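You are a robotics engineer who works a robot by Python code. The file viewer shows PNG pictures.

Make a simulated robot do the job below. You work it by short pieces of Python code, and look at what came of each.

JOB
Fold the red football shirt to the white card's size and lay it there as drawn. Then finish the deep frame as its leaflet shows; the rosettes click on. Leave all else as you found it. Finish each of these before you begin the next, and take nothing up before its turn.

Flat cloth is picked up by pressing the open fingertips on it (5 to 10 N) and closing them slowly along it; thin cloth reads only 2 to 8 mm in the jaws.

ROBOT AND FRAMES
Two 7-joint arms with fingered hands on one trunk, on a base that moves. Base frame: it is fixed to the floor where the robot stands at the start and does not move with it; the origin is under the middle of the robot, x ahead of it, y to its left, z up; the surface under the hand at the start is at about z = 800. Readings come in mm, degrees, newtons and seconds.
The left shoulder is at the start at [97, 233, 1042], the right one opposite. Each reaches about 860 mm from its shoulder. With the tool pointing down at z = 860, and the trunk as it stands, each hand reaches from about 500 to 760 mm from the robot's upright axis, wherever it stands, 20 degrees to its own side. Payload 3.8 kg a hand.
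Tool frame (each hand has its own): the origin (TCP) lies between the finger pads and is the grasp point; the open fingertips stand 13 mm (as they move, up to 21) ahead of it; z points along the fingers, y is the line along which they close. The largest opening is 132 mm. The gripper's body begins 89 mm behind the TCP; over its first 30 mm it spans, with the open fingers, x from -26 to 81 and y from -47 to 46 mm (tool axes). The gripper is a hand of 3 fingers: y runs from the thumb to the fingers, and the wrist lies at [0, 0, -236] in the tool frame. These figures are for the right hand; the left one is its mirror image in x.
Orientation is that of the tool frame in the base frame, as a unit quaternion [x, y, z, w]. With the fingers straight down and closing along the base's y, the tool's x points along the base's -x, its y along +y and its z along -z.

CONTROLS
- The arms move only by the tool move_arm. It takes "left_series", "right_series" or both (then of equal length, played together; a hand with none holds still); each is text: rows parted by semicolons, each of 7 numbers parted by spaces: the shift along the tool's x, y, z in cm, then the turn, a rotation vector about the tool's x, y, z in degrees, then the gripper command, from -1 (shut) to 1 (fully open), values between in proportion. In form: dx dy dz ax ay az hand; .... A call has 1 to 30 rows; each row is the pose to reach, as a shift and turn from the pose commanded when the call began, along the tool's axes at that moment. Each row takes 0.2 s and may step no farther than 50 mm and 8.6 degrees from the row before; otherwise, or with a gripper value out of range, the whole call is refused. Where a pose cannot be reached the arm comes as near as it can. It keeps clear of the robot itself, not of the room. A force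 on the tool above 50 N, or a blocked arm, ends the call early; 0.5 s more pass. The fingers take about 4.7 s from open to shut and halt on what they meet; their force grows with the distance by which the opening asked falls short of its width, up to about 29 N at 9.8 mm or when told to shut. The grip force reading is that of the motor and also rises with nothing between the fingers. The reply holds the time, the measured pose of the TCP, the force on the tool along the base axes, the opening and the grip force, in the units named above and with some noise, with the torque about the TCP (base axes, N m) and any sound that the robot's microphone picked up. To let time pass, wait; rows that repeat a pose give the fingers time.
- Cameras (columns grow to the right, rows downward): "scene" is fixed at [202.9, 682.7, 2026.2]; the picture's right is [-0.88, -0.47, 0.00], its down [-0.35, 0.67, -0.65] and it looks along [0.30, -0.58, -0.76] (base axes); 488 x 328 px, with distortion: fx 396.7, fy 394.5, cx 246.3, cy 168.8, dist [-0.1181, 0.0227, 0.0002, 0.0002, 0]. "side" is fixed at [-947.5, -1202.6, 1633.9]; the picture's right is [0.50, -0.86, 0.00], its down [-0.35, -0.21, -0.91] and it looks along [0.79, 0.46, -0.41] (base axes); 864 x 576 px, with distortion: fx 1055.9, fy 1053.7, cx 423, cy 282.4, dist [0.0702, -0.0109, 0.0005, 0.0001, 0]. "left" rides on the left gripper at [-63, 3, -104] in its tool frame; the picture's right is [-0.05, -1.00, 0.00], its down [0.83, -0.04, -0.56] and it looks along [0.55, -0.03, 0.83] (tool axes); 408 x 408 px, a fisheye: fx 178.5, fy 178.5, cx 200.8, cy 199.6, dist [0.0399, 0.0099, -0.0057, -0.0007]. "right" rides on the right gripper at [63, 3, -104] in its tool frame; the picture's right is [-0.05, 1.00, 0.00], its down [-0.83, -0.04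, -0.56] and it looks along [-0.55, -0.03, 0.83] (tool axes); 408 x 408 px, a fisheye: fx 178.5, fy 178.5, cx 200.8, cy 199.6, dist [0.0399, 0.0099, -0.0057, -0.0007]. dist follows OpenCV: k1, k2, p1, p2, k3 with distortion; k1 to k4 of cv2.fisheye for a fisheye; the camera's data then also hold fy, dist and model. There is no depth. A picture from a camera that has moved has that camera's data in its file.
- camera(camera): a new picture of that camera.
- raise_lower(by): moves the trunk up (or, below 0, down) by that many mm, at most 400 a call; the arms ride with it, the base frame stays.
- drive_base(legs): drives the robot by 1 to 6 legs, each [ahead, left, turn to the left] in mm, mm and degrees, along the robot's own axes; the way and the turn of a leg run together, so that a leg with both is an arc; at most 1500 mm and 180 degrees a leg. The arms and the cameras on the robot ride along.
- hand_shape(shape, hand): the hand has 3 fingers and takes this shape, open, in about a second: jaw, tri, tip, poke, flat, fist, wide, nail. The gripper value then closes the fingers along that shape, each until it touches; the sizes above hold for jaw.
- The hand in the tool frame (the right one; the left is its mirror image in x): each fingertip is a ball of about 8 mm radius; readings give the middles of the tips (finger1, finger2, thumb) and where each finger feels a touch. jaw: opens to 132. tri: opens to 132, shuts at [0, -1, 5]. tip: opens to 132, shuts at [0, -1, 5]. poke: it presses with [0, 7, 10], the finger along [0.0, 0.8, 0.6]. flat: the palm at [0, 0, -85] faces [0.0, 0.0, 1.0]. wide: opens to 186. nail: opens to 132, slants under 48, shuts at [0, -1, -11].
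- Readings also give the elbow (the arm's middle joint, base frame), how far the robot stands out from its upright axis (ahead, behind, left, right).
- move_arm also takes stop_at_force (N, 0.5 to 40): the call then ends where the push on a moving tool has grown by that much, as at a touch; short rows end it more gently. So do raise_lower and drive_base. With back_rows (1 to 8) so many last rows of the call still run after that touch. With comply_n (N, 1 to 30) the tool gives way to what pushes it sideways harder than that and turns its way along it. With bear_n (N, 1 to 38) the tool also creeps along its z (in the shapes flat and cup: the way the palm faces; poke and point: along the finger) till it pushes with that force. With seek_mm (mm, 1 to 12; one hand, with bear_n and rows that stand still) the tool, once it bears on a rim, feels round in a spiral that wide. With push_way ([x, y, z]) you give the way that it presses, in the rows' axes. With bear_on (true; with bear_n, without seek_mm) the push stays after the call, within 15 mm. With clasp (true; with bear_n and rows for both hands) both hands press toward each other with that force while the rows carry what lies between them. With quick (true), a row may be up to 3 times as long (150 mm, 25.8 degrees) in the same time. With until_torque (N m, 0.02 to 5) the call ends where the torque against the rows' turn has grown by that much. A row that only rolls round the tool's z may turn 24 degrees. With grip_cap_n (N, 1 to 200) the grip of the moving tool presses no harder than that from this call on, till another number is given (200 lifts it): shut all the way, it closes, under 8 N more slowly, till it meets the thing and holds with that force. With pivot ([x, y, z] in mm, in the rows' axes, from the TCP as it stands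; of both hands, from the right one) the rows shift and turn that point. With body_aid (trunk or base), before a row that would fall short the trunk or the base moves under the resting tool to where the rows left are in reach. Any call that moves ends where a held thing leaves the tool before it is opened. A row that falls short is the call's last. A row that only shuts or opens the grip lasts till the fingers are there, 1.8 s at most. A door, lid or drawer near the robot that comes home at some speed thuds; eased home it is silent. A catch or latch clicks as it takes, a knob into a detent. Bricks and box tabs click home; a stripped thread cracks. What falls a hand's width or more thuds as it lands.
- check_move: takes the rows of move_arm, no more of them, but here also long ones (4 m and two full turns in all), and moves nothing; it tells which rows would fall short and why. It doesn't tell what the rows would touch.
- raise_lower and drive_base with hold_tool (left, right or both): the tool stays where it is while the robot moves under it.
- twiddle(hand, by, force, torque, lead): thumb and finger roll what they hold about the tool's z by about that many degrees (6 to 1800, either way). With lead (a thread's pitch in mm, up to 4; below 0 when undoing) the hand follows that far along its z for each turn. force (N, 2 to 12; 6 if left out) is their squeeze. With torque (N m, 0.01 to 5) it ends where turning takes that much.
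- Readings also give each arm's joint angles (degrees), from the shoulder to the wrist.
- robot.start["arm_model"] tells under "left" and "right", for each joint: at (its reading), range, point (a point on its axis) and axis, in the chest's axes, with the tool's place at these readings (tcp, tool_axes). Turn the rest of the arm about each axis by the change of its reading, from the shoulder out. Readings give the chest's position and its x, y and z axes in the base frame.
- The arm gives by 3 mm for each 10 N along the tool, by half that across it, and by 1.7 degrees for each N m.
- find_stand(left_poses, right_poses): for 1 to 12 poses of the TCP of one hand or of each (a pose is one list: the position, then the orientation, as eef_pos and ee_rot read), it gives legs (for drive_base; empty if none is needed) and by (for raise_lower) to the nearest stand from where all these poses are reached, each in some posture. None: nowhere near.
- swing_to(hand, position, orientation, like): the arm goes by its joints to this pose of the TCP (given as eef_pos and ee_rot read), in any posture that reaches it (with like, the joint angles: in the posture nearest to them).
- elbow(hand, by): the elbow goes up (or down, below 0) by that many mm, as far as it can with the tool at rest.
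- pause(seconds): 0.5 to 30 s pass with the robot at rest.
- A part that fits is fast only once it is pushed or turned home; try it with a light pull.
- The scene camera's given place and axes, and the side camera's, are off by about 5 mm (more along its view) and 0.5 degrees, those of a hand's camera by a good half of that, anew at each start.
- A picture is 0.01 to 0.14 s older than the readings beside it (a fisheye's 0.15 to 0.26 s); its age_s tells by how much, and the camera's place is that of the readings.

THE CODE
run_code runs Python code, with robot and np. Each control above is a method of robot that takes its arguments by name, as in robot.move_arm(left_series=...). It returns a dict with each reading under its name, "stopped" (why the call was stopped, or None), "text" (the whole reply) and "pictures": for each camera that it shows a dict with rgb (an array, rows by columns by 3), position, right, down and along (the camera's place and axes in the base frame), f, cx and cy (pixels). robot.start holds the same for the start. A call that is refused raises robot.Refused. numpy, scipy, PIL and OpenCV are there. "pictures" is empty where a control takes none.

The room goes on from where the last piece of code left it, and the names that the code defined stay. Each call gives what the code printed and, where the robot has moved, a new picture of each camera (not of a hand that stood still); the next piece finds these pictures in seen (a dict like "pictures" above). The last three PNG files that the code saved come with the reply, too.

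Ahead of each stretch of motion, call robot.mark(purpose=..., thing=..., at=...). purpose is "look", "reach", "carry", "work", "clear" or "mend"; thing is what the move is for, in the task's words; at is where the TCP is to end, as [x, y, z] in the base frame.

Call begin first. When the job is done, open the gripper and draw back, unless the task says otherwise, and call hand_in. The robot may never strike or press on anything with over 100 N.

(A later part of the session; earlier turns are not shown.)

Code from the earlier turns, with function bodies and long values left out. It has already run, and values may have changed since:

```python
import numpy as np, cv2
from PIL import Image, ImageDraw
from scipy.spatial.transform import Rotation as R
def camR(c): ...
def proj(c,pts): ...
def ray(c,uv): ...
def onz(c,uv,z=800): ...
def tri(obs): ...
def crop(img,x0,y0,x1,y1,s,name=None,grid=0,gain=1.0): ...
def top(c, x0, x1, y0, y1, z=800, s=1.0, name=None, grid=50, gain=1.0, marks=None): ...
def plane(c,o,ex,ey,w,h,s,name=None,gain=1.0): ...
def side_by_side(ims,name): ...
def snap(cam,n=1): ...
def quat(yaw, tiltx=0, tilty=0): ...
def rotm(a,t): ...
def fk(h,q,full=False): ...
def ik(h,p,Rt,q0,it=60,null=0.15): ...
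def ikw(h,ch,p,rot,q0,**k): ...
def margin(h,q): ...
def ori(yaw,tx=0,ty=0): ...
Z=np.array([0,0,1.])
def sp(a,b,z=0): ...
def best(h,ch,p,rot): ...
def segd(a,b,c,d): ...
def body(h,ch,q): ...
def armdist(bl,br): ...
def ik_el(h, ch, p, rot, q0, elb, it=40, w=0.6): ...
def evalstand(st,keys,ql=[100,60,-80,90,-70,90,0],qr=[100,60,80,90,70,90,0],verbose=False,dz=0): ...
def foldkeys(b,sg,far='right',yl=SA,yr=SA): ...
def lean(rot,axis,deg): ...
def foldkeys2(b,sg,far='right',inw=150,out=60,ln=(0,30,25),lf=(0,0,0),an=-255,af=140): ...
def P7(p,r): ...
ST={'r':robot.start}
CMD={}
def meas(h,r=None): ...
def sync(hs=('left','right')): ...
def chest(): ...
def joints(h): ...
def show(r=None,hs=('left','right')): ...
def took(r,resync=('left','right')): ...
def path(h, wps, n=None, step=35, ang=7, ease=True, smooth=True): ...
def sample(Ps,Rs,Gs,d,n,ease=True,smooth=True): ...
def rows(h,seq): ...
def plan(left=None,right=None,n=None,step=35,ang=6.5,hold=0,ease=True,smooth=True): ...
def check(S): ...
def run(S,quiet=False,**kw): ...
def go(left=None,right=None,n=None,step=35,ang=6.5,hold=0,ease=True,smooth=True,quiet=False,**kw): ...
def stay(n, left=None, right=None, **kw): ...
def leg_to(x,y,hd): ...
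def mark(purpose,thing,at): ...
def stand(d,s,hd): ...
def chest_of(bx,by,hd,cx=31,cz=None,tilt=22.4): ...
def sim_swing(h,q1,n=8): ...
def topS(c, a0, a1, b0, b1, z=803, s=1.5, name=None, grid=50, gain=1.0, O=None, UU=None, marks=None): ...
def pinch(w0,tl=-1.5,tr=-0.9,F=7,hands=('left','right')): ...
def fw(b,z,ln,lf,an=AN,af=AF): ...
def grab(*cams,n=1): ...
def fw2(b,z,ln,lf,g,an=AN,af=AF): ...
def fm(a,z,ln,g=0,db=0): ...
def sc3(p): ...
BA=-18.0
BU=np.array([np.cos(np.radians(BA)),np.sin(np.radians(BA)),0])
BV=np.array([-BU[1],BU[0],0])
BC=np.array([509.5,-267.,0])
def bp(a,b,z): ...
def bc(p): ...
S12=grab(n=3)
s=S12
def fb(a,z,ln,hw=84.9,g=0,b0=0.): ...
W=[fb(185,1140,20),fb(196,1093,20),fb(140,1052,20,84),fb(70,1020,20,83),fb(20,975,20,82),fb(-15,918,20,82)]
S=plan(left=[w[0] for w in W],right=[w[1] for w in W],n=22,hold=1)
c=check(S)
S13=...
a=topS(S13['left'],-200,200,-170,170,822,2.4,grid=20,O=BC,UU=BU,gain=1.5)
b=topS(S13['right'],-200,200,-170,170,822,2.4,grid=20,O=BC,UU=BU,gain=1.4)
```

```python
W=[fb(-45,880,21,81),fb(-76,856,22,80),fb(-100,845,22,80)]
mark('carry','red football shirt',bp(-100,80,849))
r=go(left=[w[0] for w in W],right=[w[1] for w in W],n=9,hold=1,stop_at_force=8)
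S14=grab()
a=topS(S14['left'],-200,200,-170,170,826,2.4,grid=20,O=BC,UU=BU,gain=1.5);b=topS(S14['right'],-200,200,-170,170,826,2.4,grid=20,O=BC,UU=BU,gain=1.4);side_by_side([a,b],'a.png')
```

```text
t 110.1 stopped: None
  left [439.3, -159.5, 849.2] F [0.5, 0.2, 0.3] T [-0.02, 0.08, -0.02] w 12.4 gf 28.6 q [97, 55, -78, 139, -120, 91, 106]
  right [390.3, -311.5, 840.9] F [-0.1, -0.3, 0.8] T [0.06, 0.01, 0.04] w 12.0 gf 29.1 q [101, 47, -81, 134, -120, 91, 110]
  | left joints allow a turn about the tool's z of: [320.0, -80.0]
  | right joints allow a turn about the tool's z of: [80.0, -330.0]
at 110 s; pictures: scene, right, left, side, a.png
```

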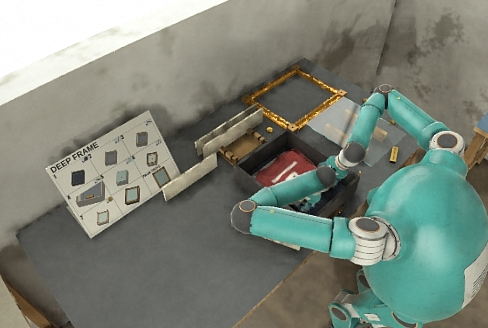

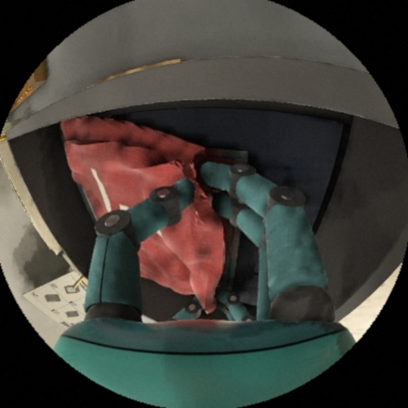

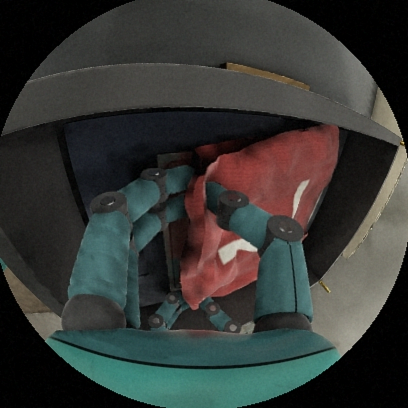

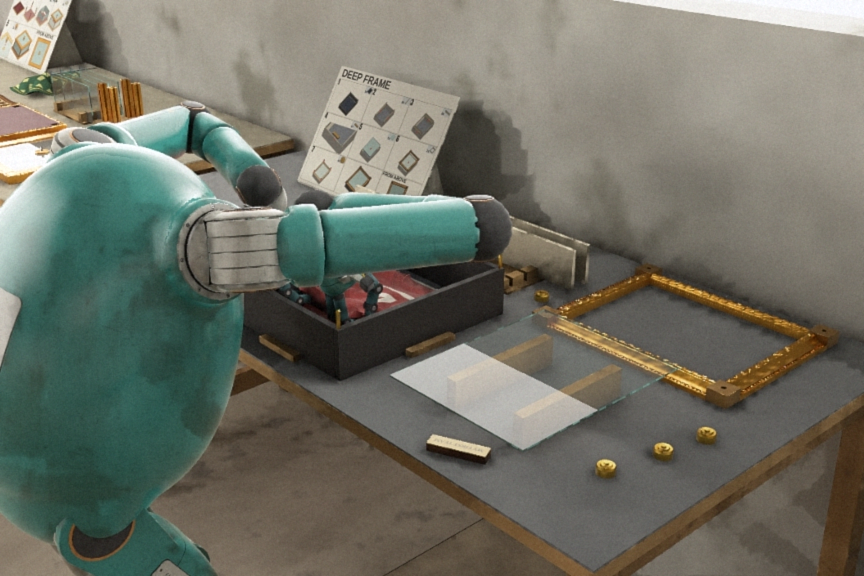

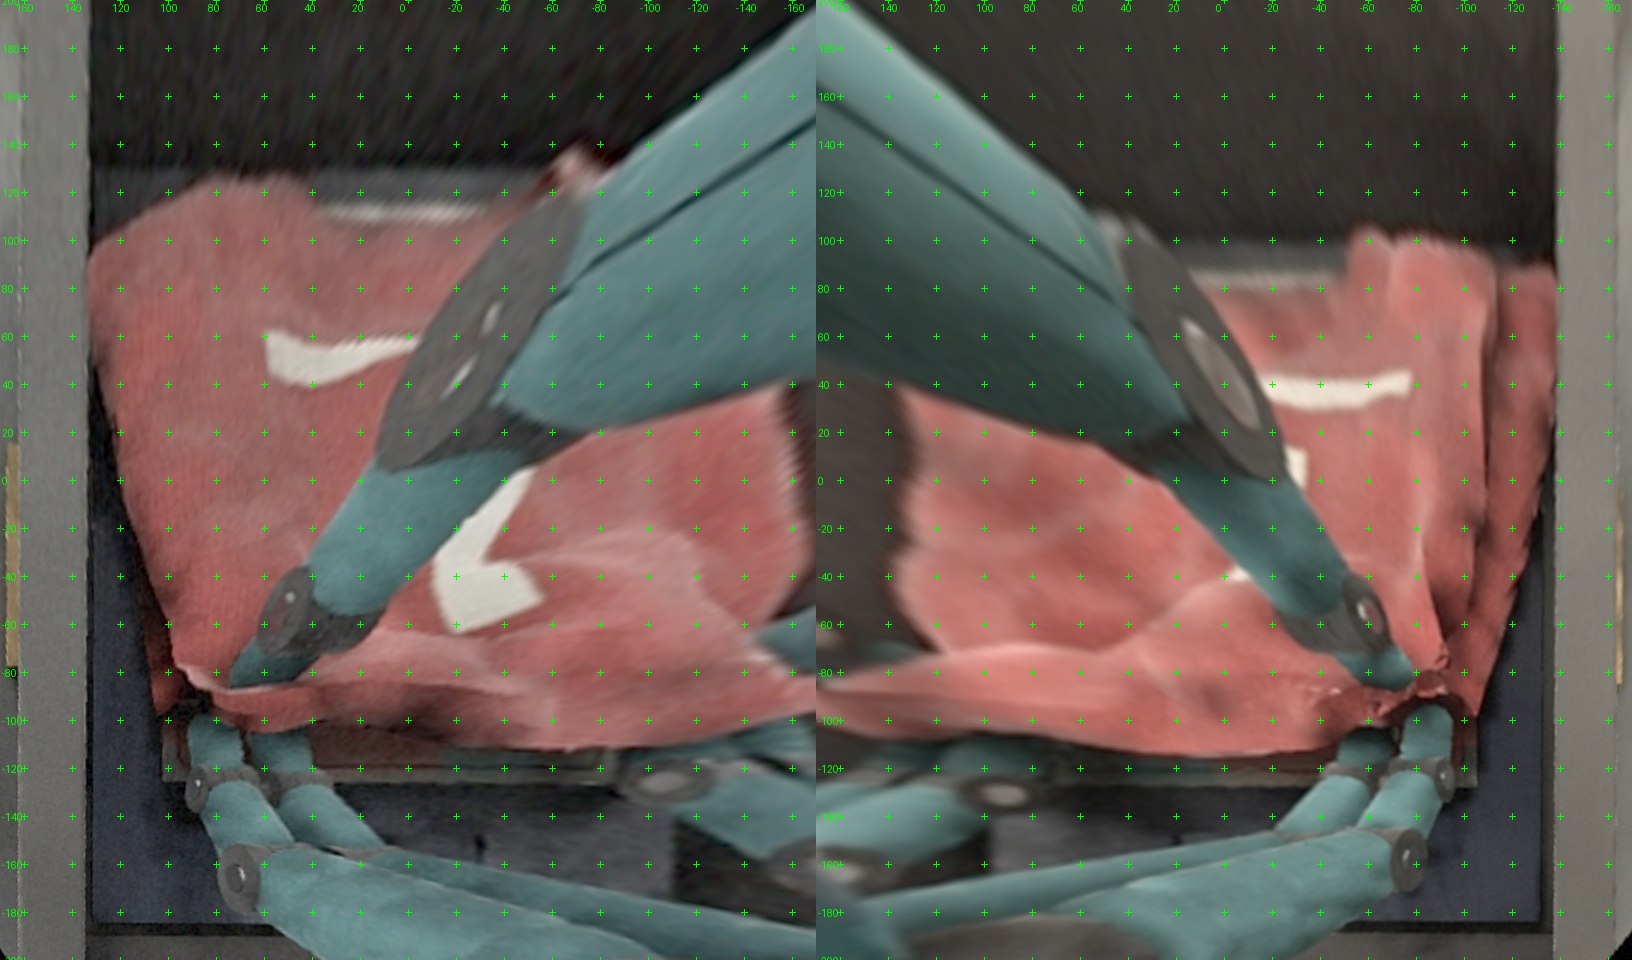

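```python
mark('clear','red football shirt',bp(-10,110,965))
l,r_=fb(-109,852,13,81,g=52)
r=go(left=[l],right=[r_],n=8,ease=False,quiet=True)
W=[fb(-108,905,8,84,g=70),fb(-10,965,0,112,g=120)]
r=go(left=[w[0] for w in W],right=[w[1] for w in W],n=12)
S15=grab(n=3)
a=topS(S15['left'],-200,200,-170,170,826,2.4,grid=20,O=BC,UU=BU,gain=1.5);b=topS(S15['right'],-200,200,-170,170,826,2.4,grid=20,O=BC,UU=BU,gain=1.4);side_by_side([a,b],'a.png')
a=crop(S15['left'],60,80,340,320,3.2,gain=1.5);b=crop(S15['right'],70,80,350,320,3.2,gain=1.3);side_by_side([a,b],'b.png')
```

```text
t 115.0 stopped: None
  left [535.0, -157.1, 968.7] F [0.0, 0.3, 0.4] T [-0.04, 0.0, -0.01] w 119.6 gf 0.2 q [108, 59, -66, 103, -81, 97, 69]
  right [466.4, -369.7, 960.6] F [0.0, 0.0, 0.1] T [0.02, 0.0, 0.01] w 119.4 gf 0.1 q [109, 53, -68, 101, -82, 96, 73]
  | left joints allow a turn about the tool's z of: [240.0, -100.0]
  | right joints allow a turn about the tool's z of: [100.0, -240.0]
at 115 s; pictures: scene, right, left, side, a.png, b.png
```

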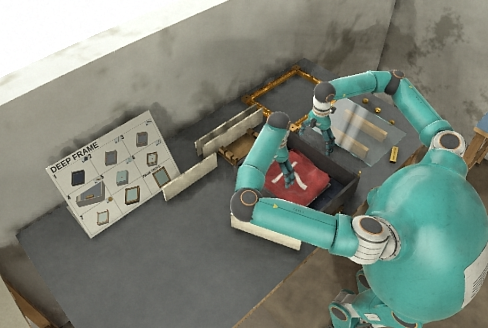

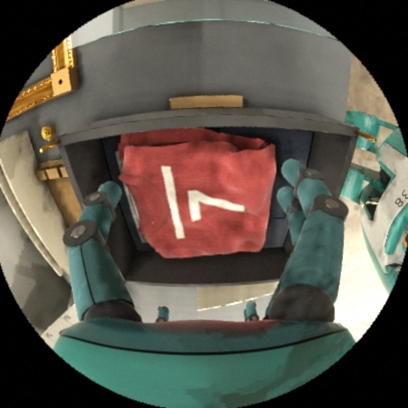

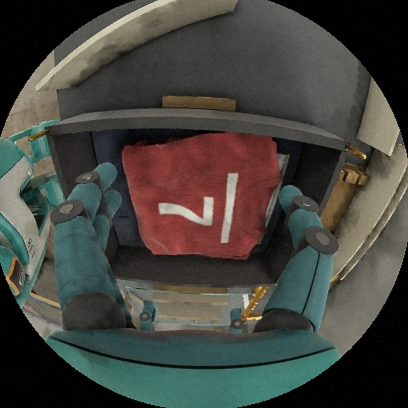

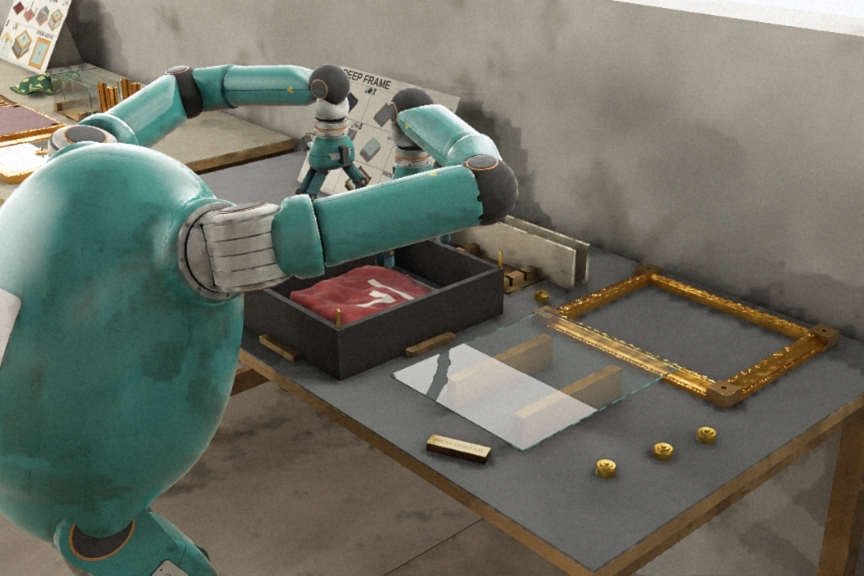

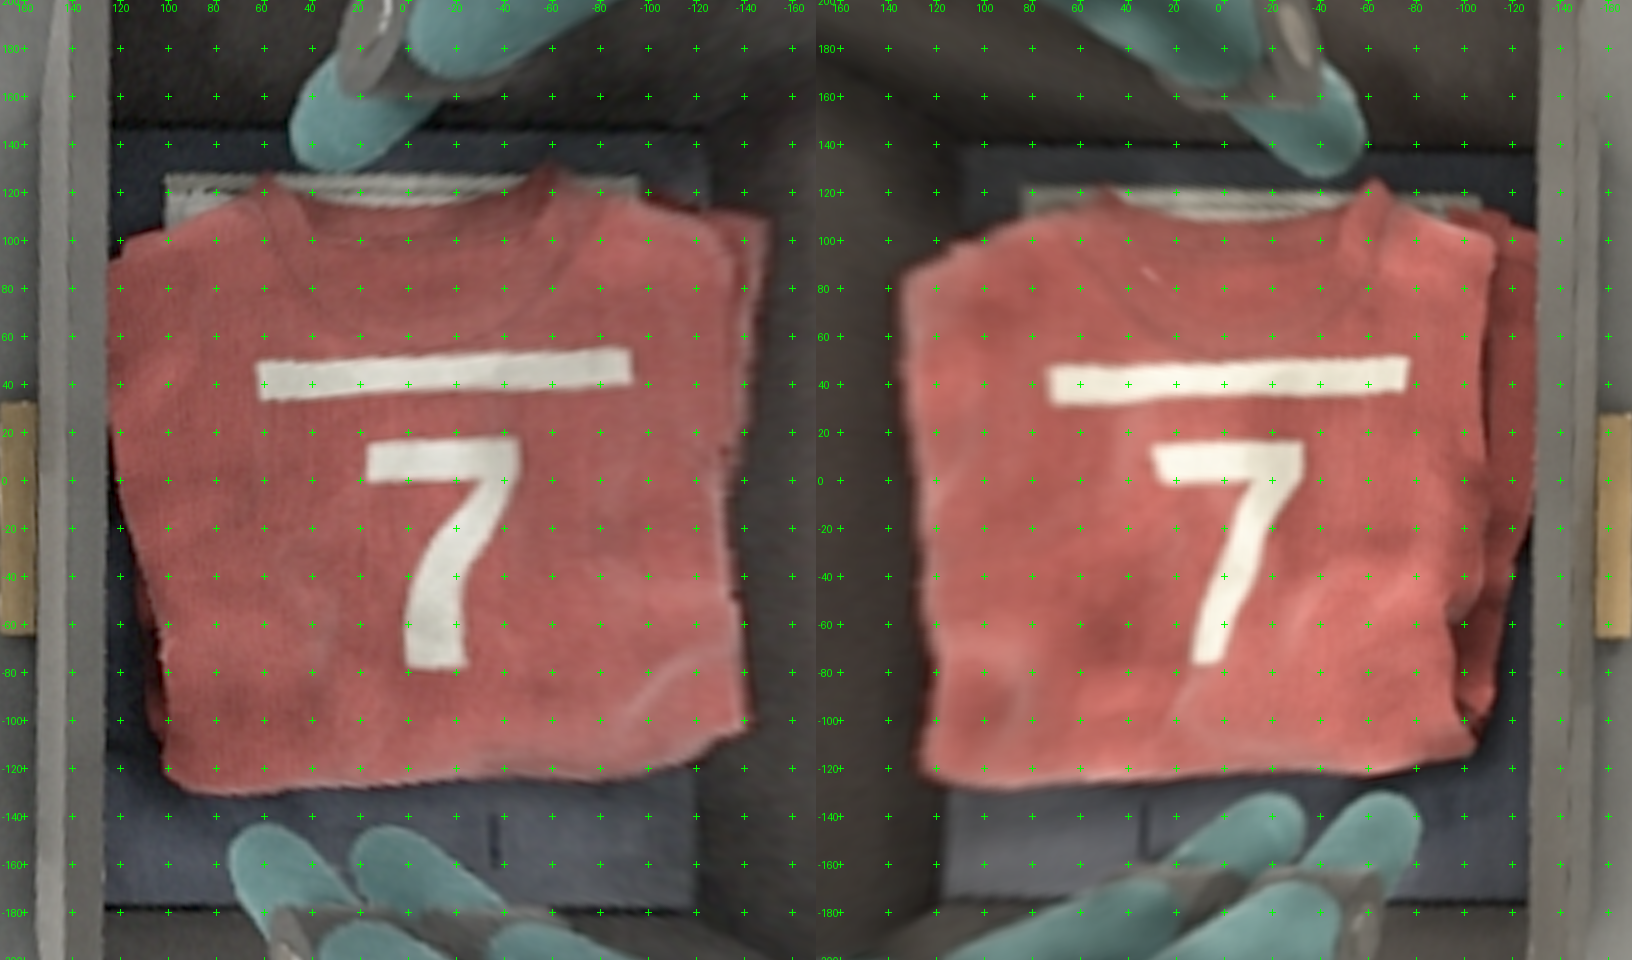

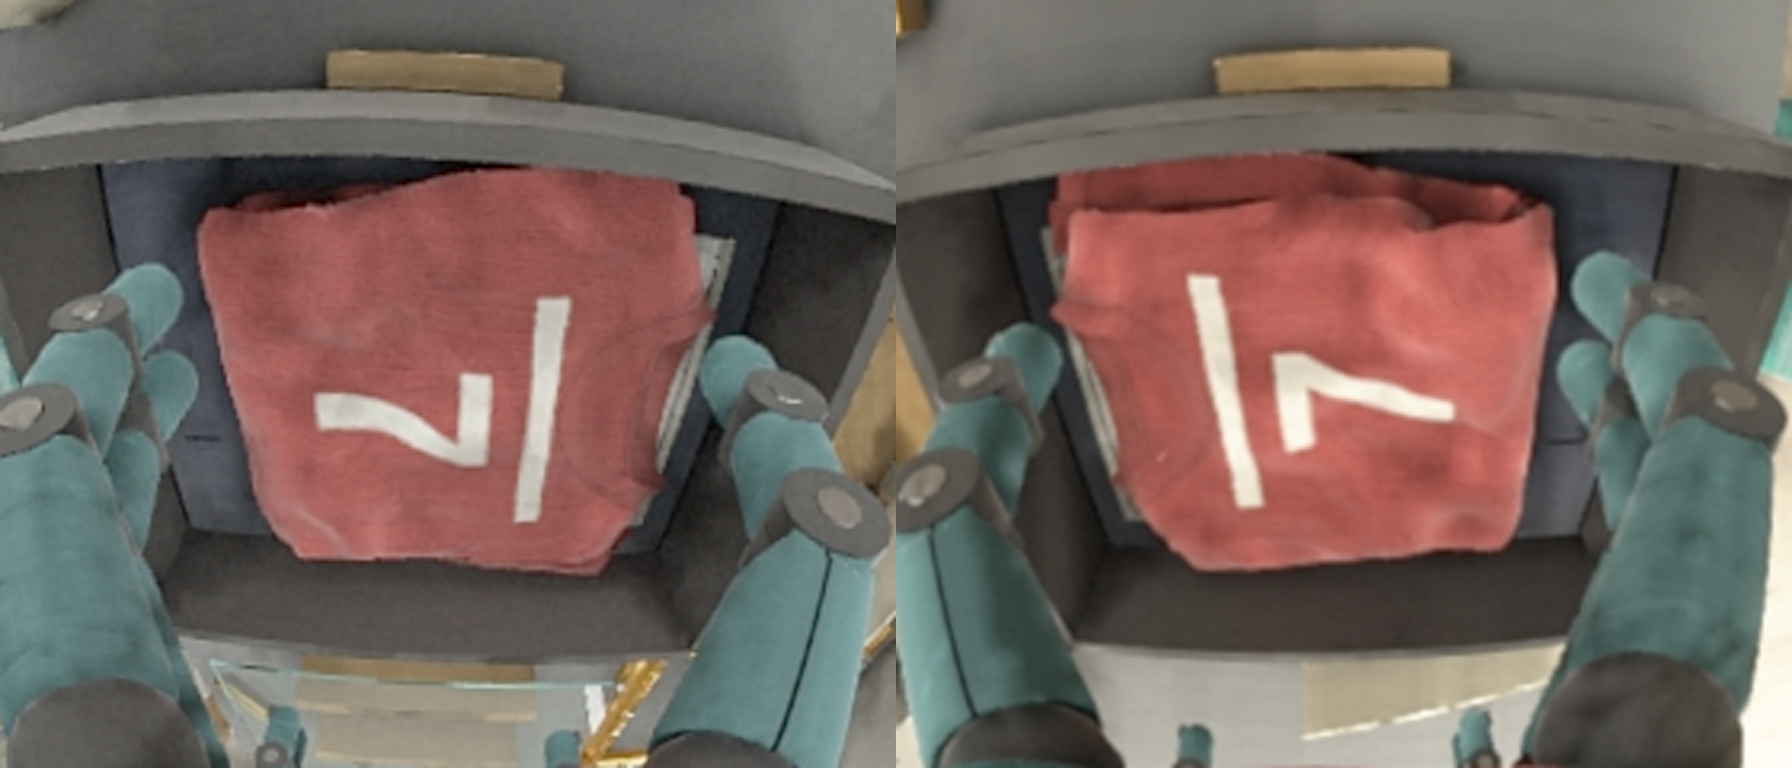

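```python
def tips_world(h,r=None):
    r=r or ST['r'];p,ro=meas(h,r);return p+ro.apply(np.array(r[h+'_fingertips']))
def draw_tips(c,h,x0,y0,x1,y1,s):
    im=crop(c,x0,y0,x1,y1,s,gain=1.3);d=ImageDraw.Draw(im)
    for t in tips_world(h):
        v=t-np.asarray(c['position']);v/=np.linalg.norm(v);e1=np.cross(v,[1,0.3,0.1]);e1/=np.linalg.norm(e1);e2=np.cross(v,e1)
        pts=proj(c,[t+8*(np.cos(a)*e1+np.sin(a)*e2) for a in np.linspace(0,6.283,30)])
        d.line([((u-x0+.5)*s,(w-y0+.5)*s) for u,w in pts],fill=(255,255,0))
    return im
a=draw_tips(S15['left'],'left',60,140,350,260,5);b=draw_tips(S15['right'],'right',60,140,350,260,5)
o=Image.new('RGB',(a.width,a.height*2));o.paste(a,(0,0));o.paste(b,(0,a.height));o.save('b.png')
a=topS(S15['left'],-230,190,-170,170,887,2.4,grid=20,O=BC,UU=BU,gain=1.6);b=topS(S15['right'],-230,190,-170,170,887,2.4,grid=20,O=BC,UU=BU,gain=1.5);side_by_side([a,b],'a.png')
```

```text
at 115 s; pictures: b.png, a.png
```

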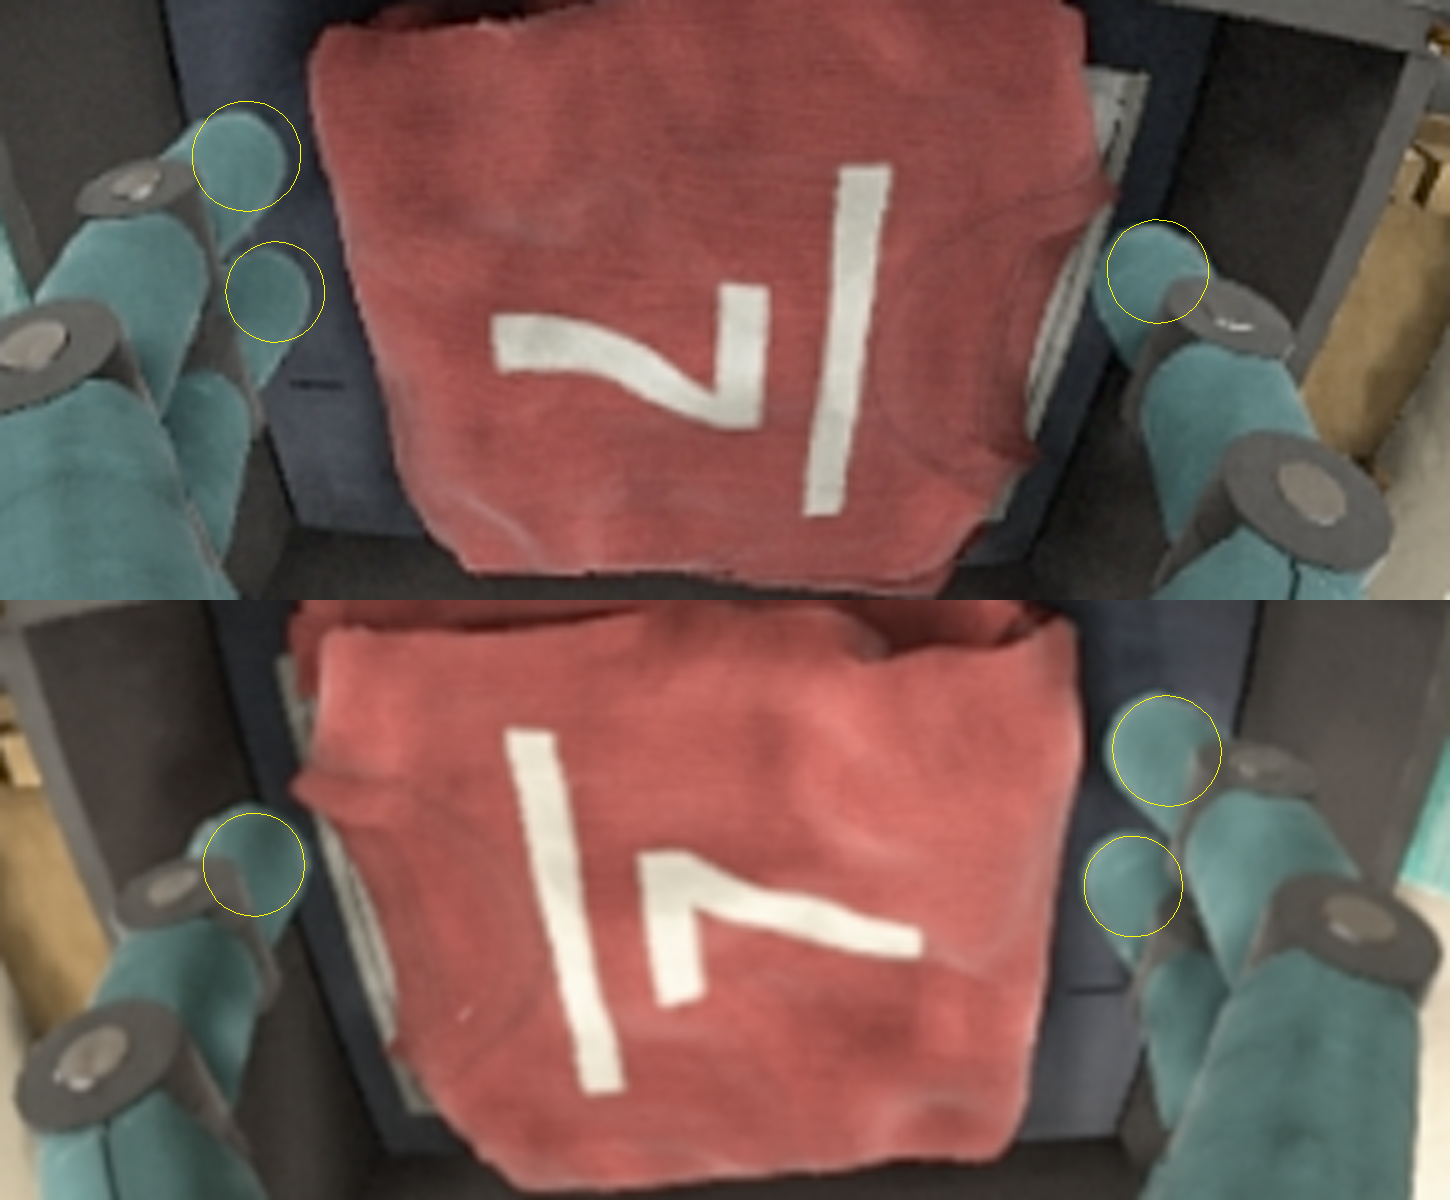

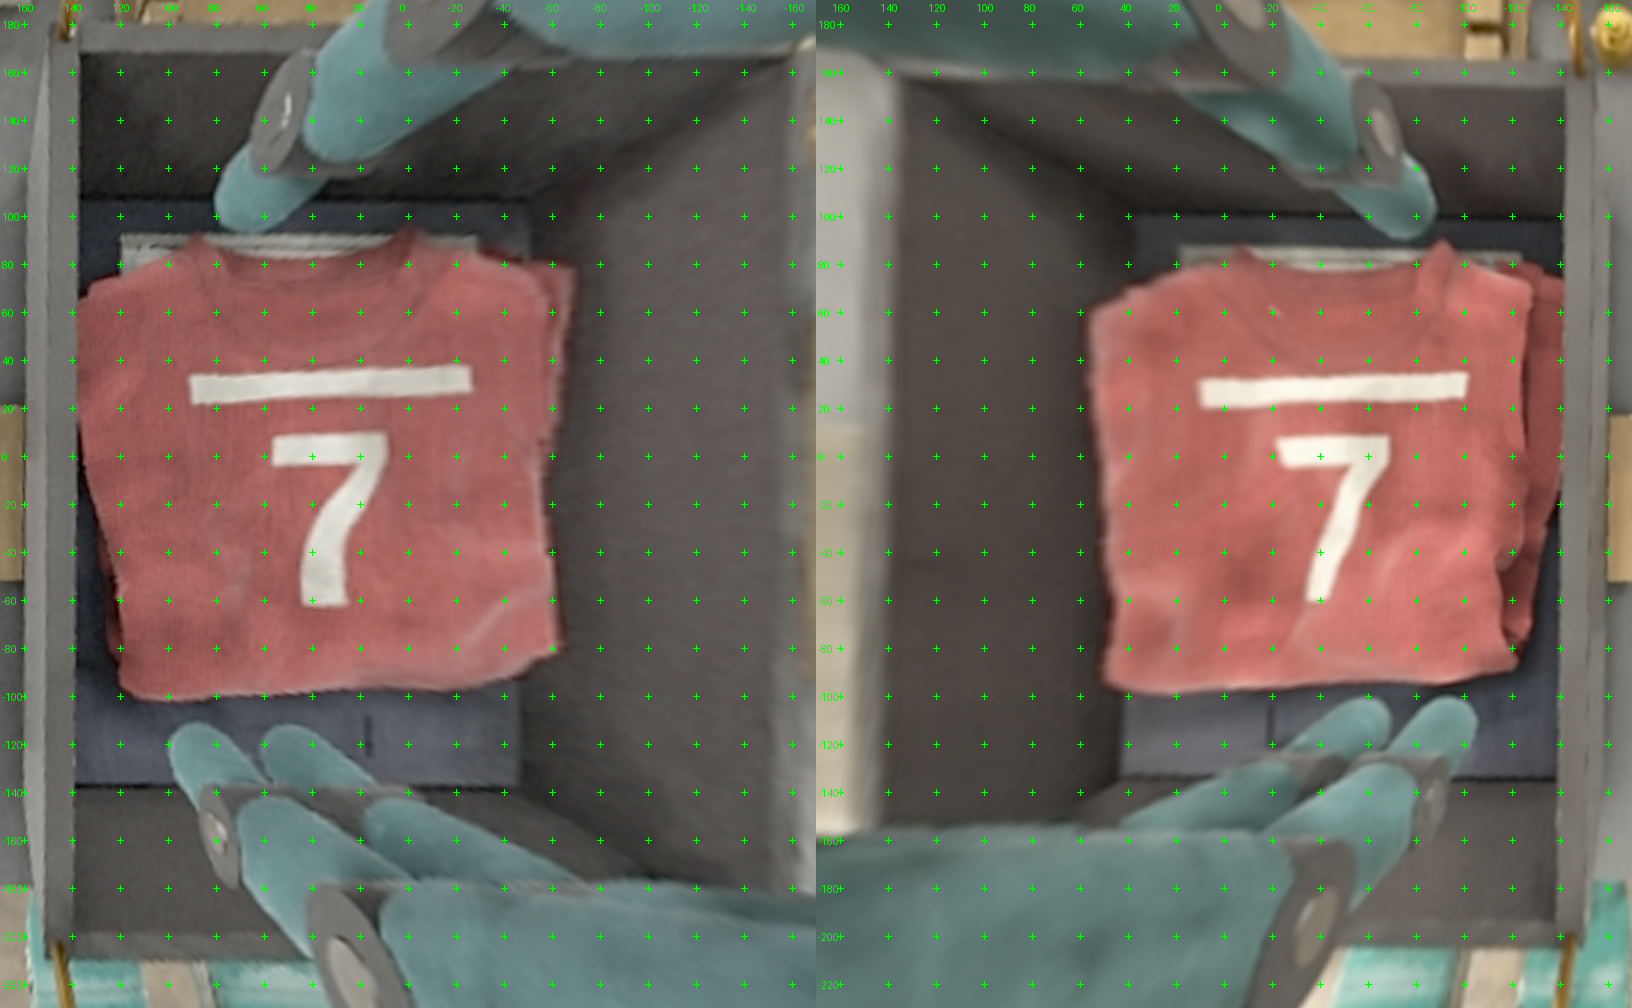

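```python
TH=np.array([0,-69,4.])
def thumb(h,a,b,z,inl,yaw=20,tilt=20,g=120):
    sg=1 if h=='left' else -1
    ro=lean(lean(ori(BA+90)*R.from_euler('x',-tilt,degrees=True),Z,sg*yaw),BU,sg*inl)
    return (bp(a,b,z)-ro.apply(TH),ro,g)
Wl=[thumb('left',52,112,905,10),thumb('left',52,119,843,10)]
Wr=[thumb('right',55,-116,900,15),thumb('right',55,-127,831,15)]
for h,w in (('left',Wl[-1]),('right',Wr[-1])):
    print(h,'tcp',bc(w[0]),'wrist',bc(w[0]+w[1].apply([0,0,-236])),'fing',bc(w[0]+w[1].apply([12,68,5])),bc(w[0]+w[1].apply([-12,68,5])),'thumb base',bc(w[0]+w[1].apply([0,-40,-89])),'knuckle',bc(w[0]+w[1].apply([0,-72,-35])))
S=plan(left=Wl,right=Wr,n=11);c=check(S)
```

```text
left tcp [ -7.6  92.9 866.2] wrist [  68.2   81.5 1089.4] fing [-65.2  56.4 878.6] [-73.4  78.7 882.5] thumb base [ 56.3 103.6 939.1] knuckle [ 67.2 118.3 879. ]
right tcp [ -4.6 -99.  851.8] wrist [  71.2  -68.2 1073.2] fing [-70.4 -83.4 866.8] [-62.2 -61.6 861. ] thumb base [  59.3 -103.3  925.4] knuckle [  70.2 -123.1  866.8]
check: every row is in reach
left fingertips at the last pose, as now bent (base frame): [[464.0, -169.0, 882.0], [465.0, -193.0, 878.0], [596.0, -170.0, 843.0]]
right fingertips at the last pose, as now bent (base frame): [[418.0, -325.0, 867.0], [431.0, -306.0, 860.0], [523.0, -404.0, 831.0]]
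at 115 s; pictures: scene, side
```

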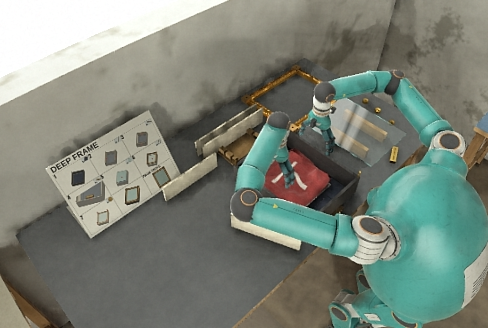

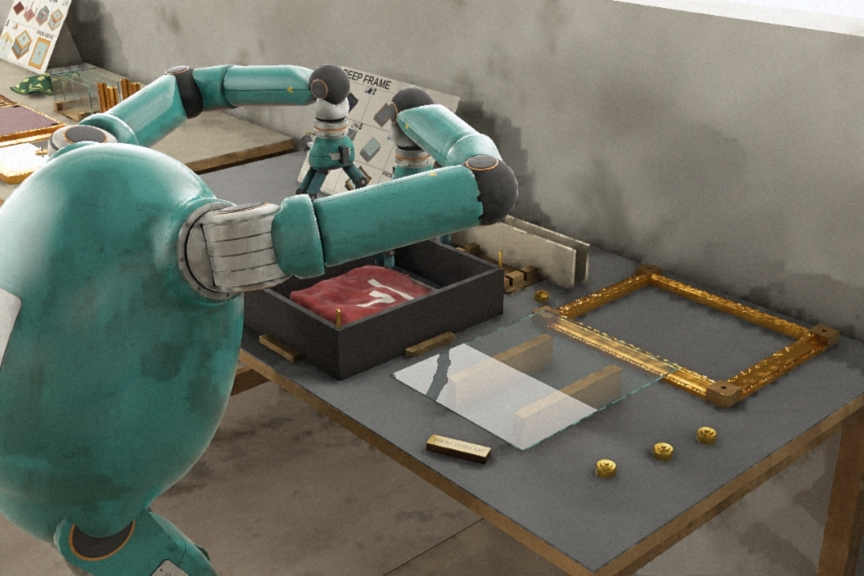

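```python
KW=dict(yaw=14,tilt=27)
Wl=[thumb('left',52,112,905,11,**KW),thumb('left',52,119,841,11,**KW)]
Wr=[thumb('right',55,-116,900,17,**KW),thumb('right',55,-127,830,17,**KW)]
for h,w in (('left',Wl[-1]),('right',Wr[-1])):
    print(h,'tcp',bc(w[0]),'wrist',bc(w[0]+w[1].apply([0,0,-236])),'fing',bc(w[0]+w[1].apply([12,68,5])),bc(w[0]+w[1].apply([-12,68,5])),'knuckle',bc(w[0]+w[1].apply([0,-72,-35])))
S=plan(left=Wl,right=Wr,n=12);c=check(S)
if 'every row' in c['text']:
    mark('reach','red football shirt',Wl[-1][0])
    r=run({h:s[:-3] for h,s in S.items()},quiet=True)
    r=run({h:s[-3:] for h,s in S.items()},stop_at_force=5)
    print(bc(tips_world('left')[2]),bc(tips_world('right')[2]))
    S16=grab('left','right')
    a=crop(S16['left'],140,60,400,320,3.4,gain=1.5);b=crop(S16['right'],10,60,270,320,3.4,gain=1.3);side_by_side([a,b],'b.png')
```

```text
left tcp [ -5.9  98.2 872.5] wrist [  98.1   83.5 1083.9] fing [-64.   66.8 893.3] [-69.8  89.6 897.7] knuckle [ 71.8 117.5 874.7]
right tcp [  -2.9 -103.   859.1] wrist [ 101.1  -66.3 1067.8] fing [-66.8 -91.9 883.4] [-61.  -69.6 876.6] knuckle [  74.8 -122.   863.4]
check: every row is in reach
left fingertips at the last pose, as now bent (base frame): [[470.0, -160.0, 897.0], [469.0, -183.0, 893.0], [596.0, -170.0, 841.0]]
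right fingertips at the last pose, as now bent (base frame): [[419.0, -334.0, 883.0], [430.0, -314.0, 876.0], [523.0, -404.0, 830.0]]
t 119.9 stopped: None
  left [533.9, -171.0, 872.4] F [-0.2, 0.2, 0.4] T [-0.04, -0.05, -0.01] w 119.6 gf 0.0 q [109, 43, -86, 72, -65, 99, 68]
  right [475.1, -363.3, 858.5] F [0.4, -0.3, -0.3] T [0.06, 0.07, -0.01] w 119.4 gf 0.0 q [112, 34, -92, 64, -64, 100, 70]
  | left joints allow a turn about the tool's z of: [240.0, -110.0]
  | right joints allow a turn about the tool's z of: [120.0, -240.0]
[ 51.2 119.5 840.6] [  55.1 -126.6  829.3]
at 120 s; pictures: scene, right, left, side, b.png
```

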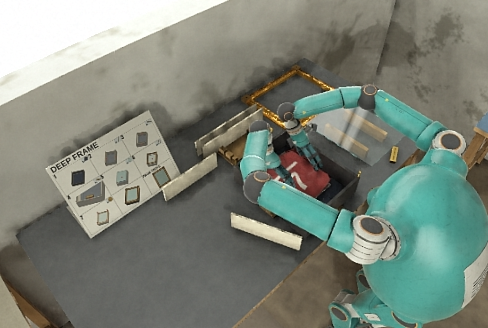

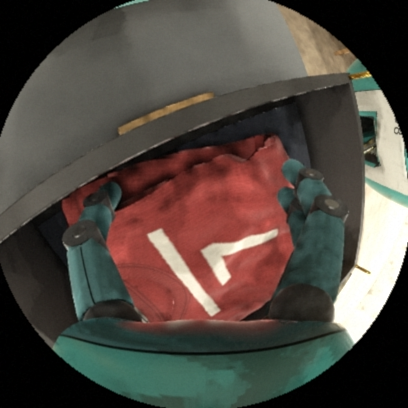

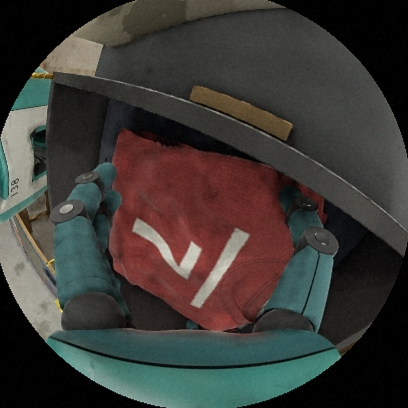

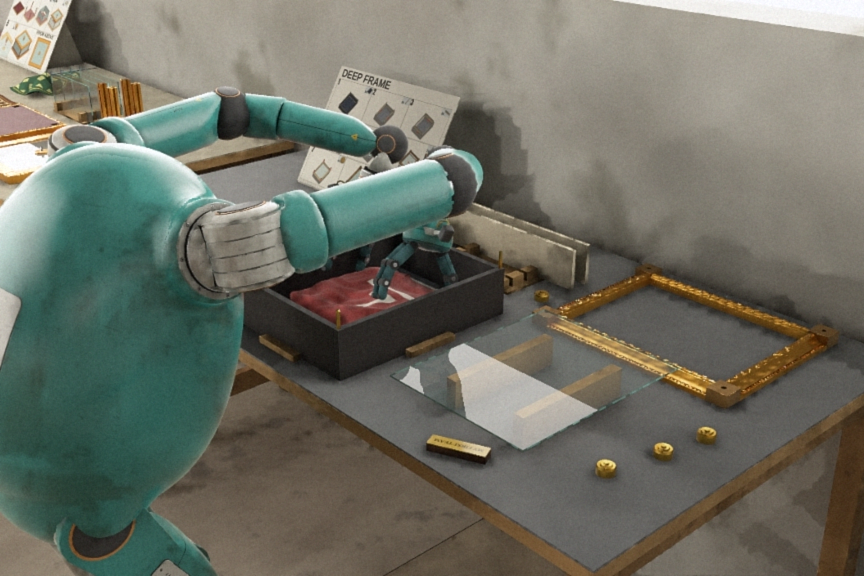

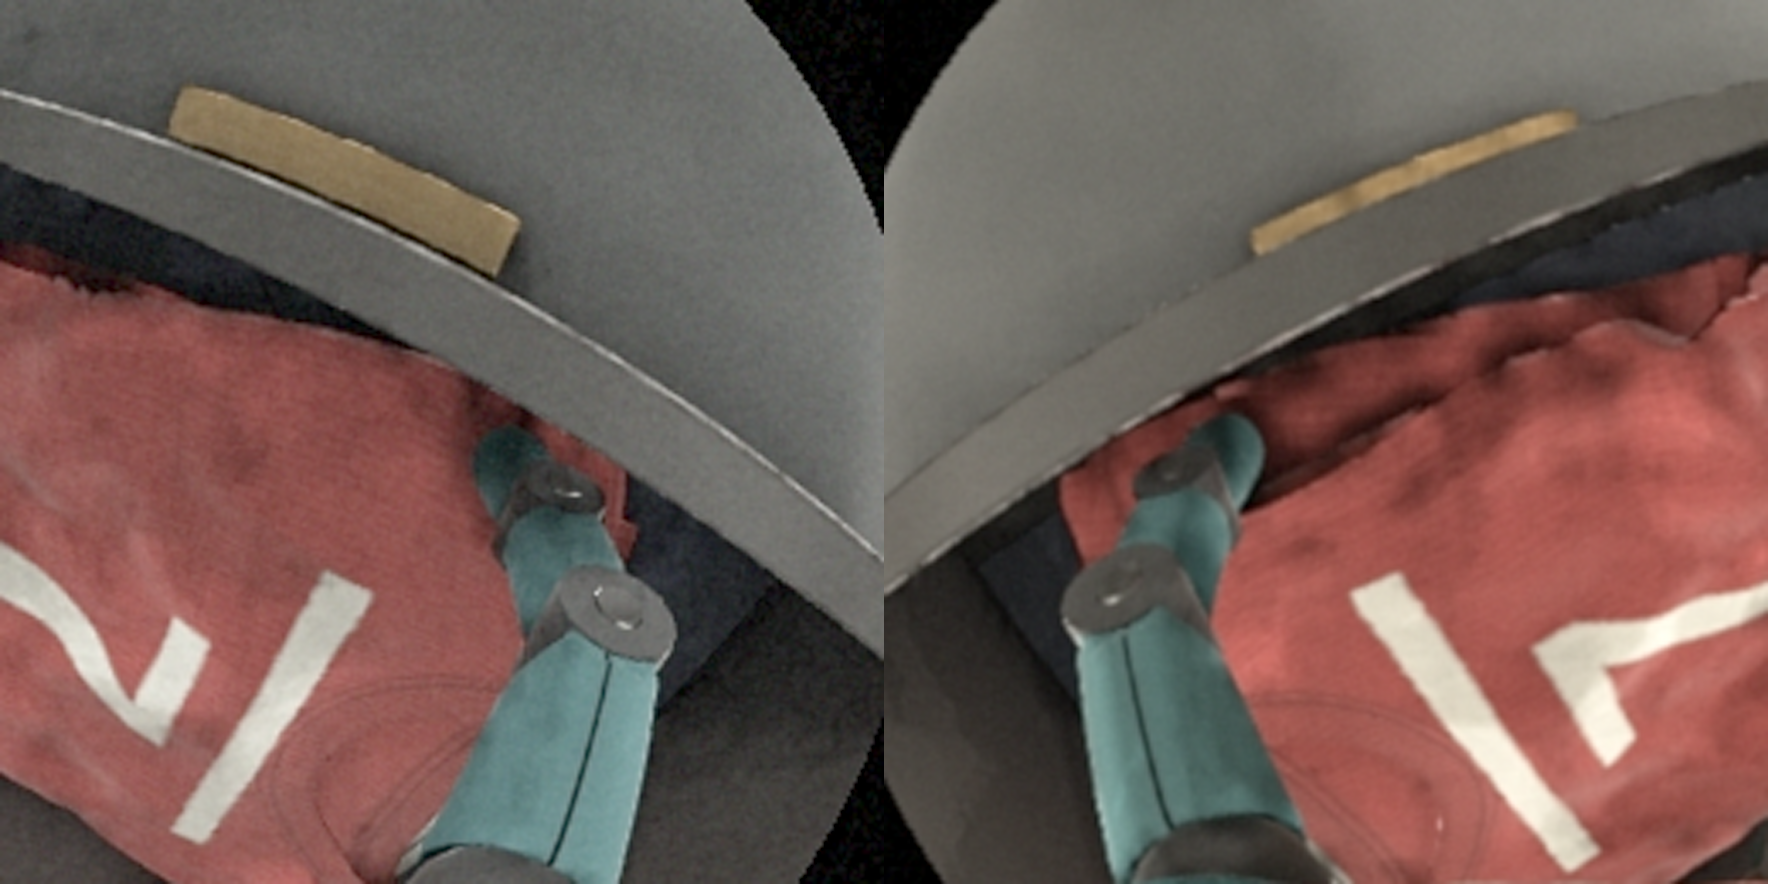

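```python
mark('work','red football shirt',thumb('left',52,88,835,3,**KW)[0])
r=stay(7,left=120,right=120,bear_n=4)
def thnow(h): return bc(CMD[h][0]+CMD[h][1].apply(TH))
tl_,tr_=thnow('left'),thnow('right');print(tl_,tr_)
S=plan(left=[thumb('left',tl_[0],tl_[1]-31,tl_[2],3,**KW)],right=[thumb('right',tr_[0],tr_[1]+38,tr_[2],5,**KW)],n=10,hold=1)
c=check(S)
if 'every row' in c['text'] and min(r['left_ft_force'][2],r['right_ft_force'][2])>2:
    r=run(S,bear_n=4);print(thnow('left'),thnow('right'))
    S16=grab('left','right')
    a=crop(S16['left'],100,60,400,330,3,gain=1.5);b=crop(S16['right'],10,60,310,330,3,gain=1.3);side_by_side([a,b],'b.png')
    a=topS(S16['left'],-200,200,-170,170,826,2.4,grid=20,O=BC,UU=BU,gain=1.5);b=topS(S16['right'],-200,200,-170,170,820,2.4,grid=20,O=BC,UU=BU,gain=1.4);side_by_side([a,b],'a.png')
```

```text
t 121.8 stopped: None
  left [530.2, -169.5, 863.2] F [0.0, -0.1, 2.0] T [-0.05, -0.16, -0.02] w 119.6 gf 0.0 q [108, 44, -86, 73, -65, 98, 68]
  right [470.1, -363.6, 849.3] F [1.3, -0.3, 2.4] T [-0.04, -0.08, 0.0] w 119.6 gf 0.1 q [112, 34, -92, 66, -64, 98, 71]
  | left_mean force: [-0.17, 0.04, 0.84]
  | right_mean force: [0.64, -0.36, 0.29]
  | left joints allow a turn about the tool's z of: [240.0, -110.0]
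  | right joints allow a turn about the tool's z of: [120.0, -240.0]
[ 47.4 120.  831.7] [  50.3 -128.1  820.2]
check: every row is in reach
left fingertips at the last pose, as now bent (base frame): [[459.0, -179.0, 891.0], [457.0, -203.0, 890.0], [582.0, -197.0, 832.0]]
right fingertips at the last pose, as now bent (base frame): [[421.0, -309.0, 879.0], [433.0, -288.0, 876.0], [529.0, -368.0, 820.0]]
at 122 s; pictures: scene, right, left, side
```

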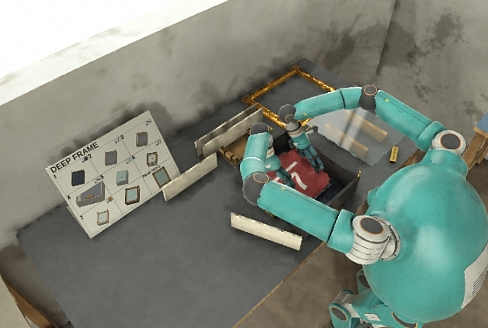

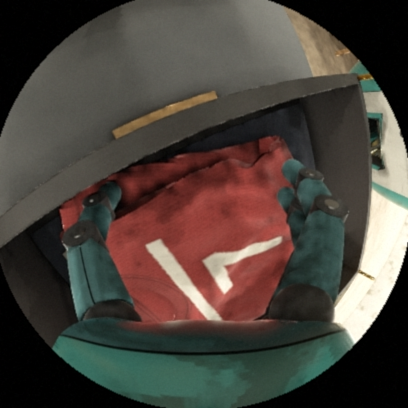

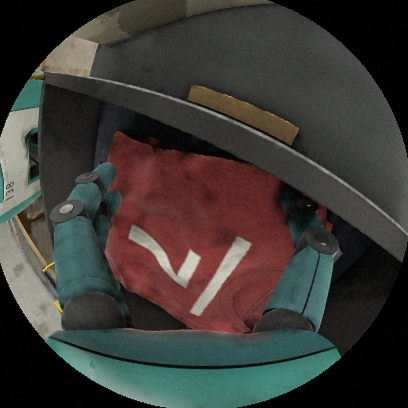

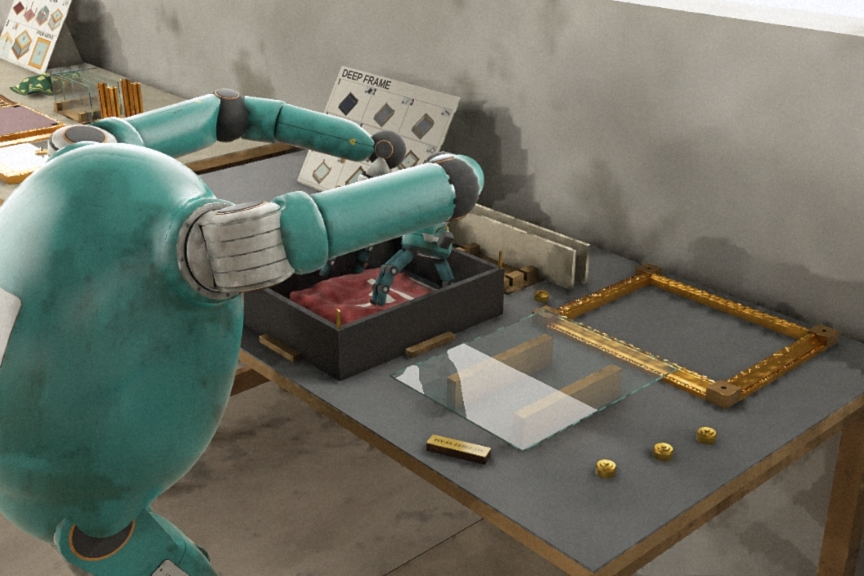

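```python
S={h:[(CMD[h][0],CMD[h][1],120)]*2+s for h,s in S.items()}
r=run(S,bear_n=4);print(thnow('left'),thnow('right'))
S16=grab('left','right')
a=crop(S16['left'],100,60,400,330,3,gain=1.5);b=crop(S16['right'],10,60,310,330,3,gain=1.3);side_by_side([a,b],'b.png')
a=topS(S16['left'],-200,200,-170,170,826,2.4,grid=20,O=BC,UU=BU,gain=1.5);b=topS(S16['right'],-200,200,-170,170,820,2.4,grid=20,O=BC,UU=BU,gain=1.4);side_by_side([a,b],'a.png')
```

```text
t 125.1 stopped: None
  left [522.1, -194.3, 866.8] F [0.3, 1.3, 5.4] T [0.0, -0.37, 0.08] w 121.0 gf 0.1 q [107, 44, -83, 74, -63, 94, 66]
  right [480.3, -334.1, 855.3] F [0.8, -1.7, 4.9] T [-0.2, -0.19, -0.07] w 120.4 gf 0.1 q [110, 37, -88, 68, -62, 92, 68]
  | left joints allow a turn about the tool's z of: [240.0, -130.0]
  | right joints allow a turn about the tool's z of: [110.0, -240.0]
[ 47.4  89.3 832.7] [ 50.9 -90.3 821.8]
at 125 s; pictures: scene, right, left, side, b.png, a.png
```

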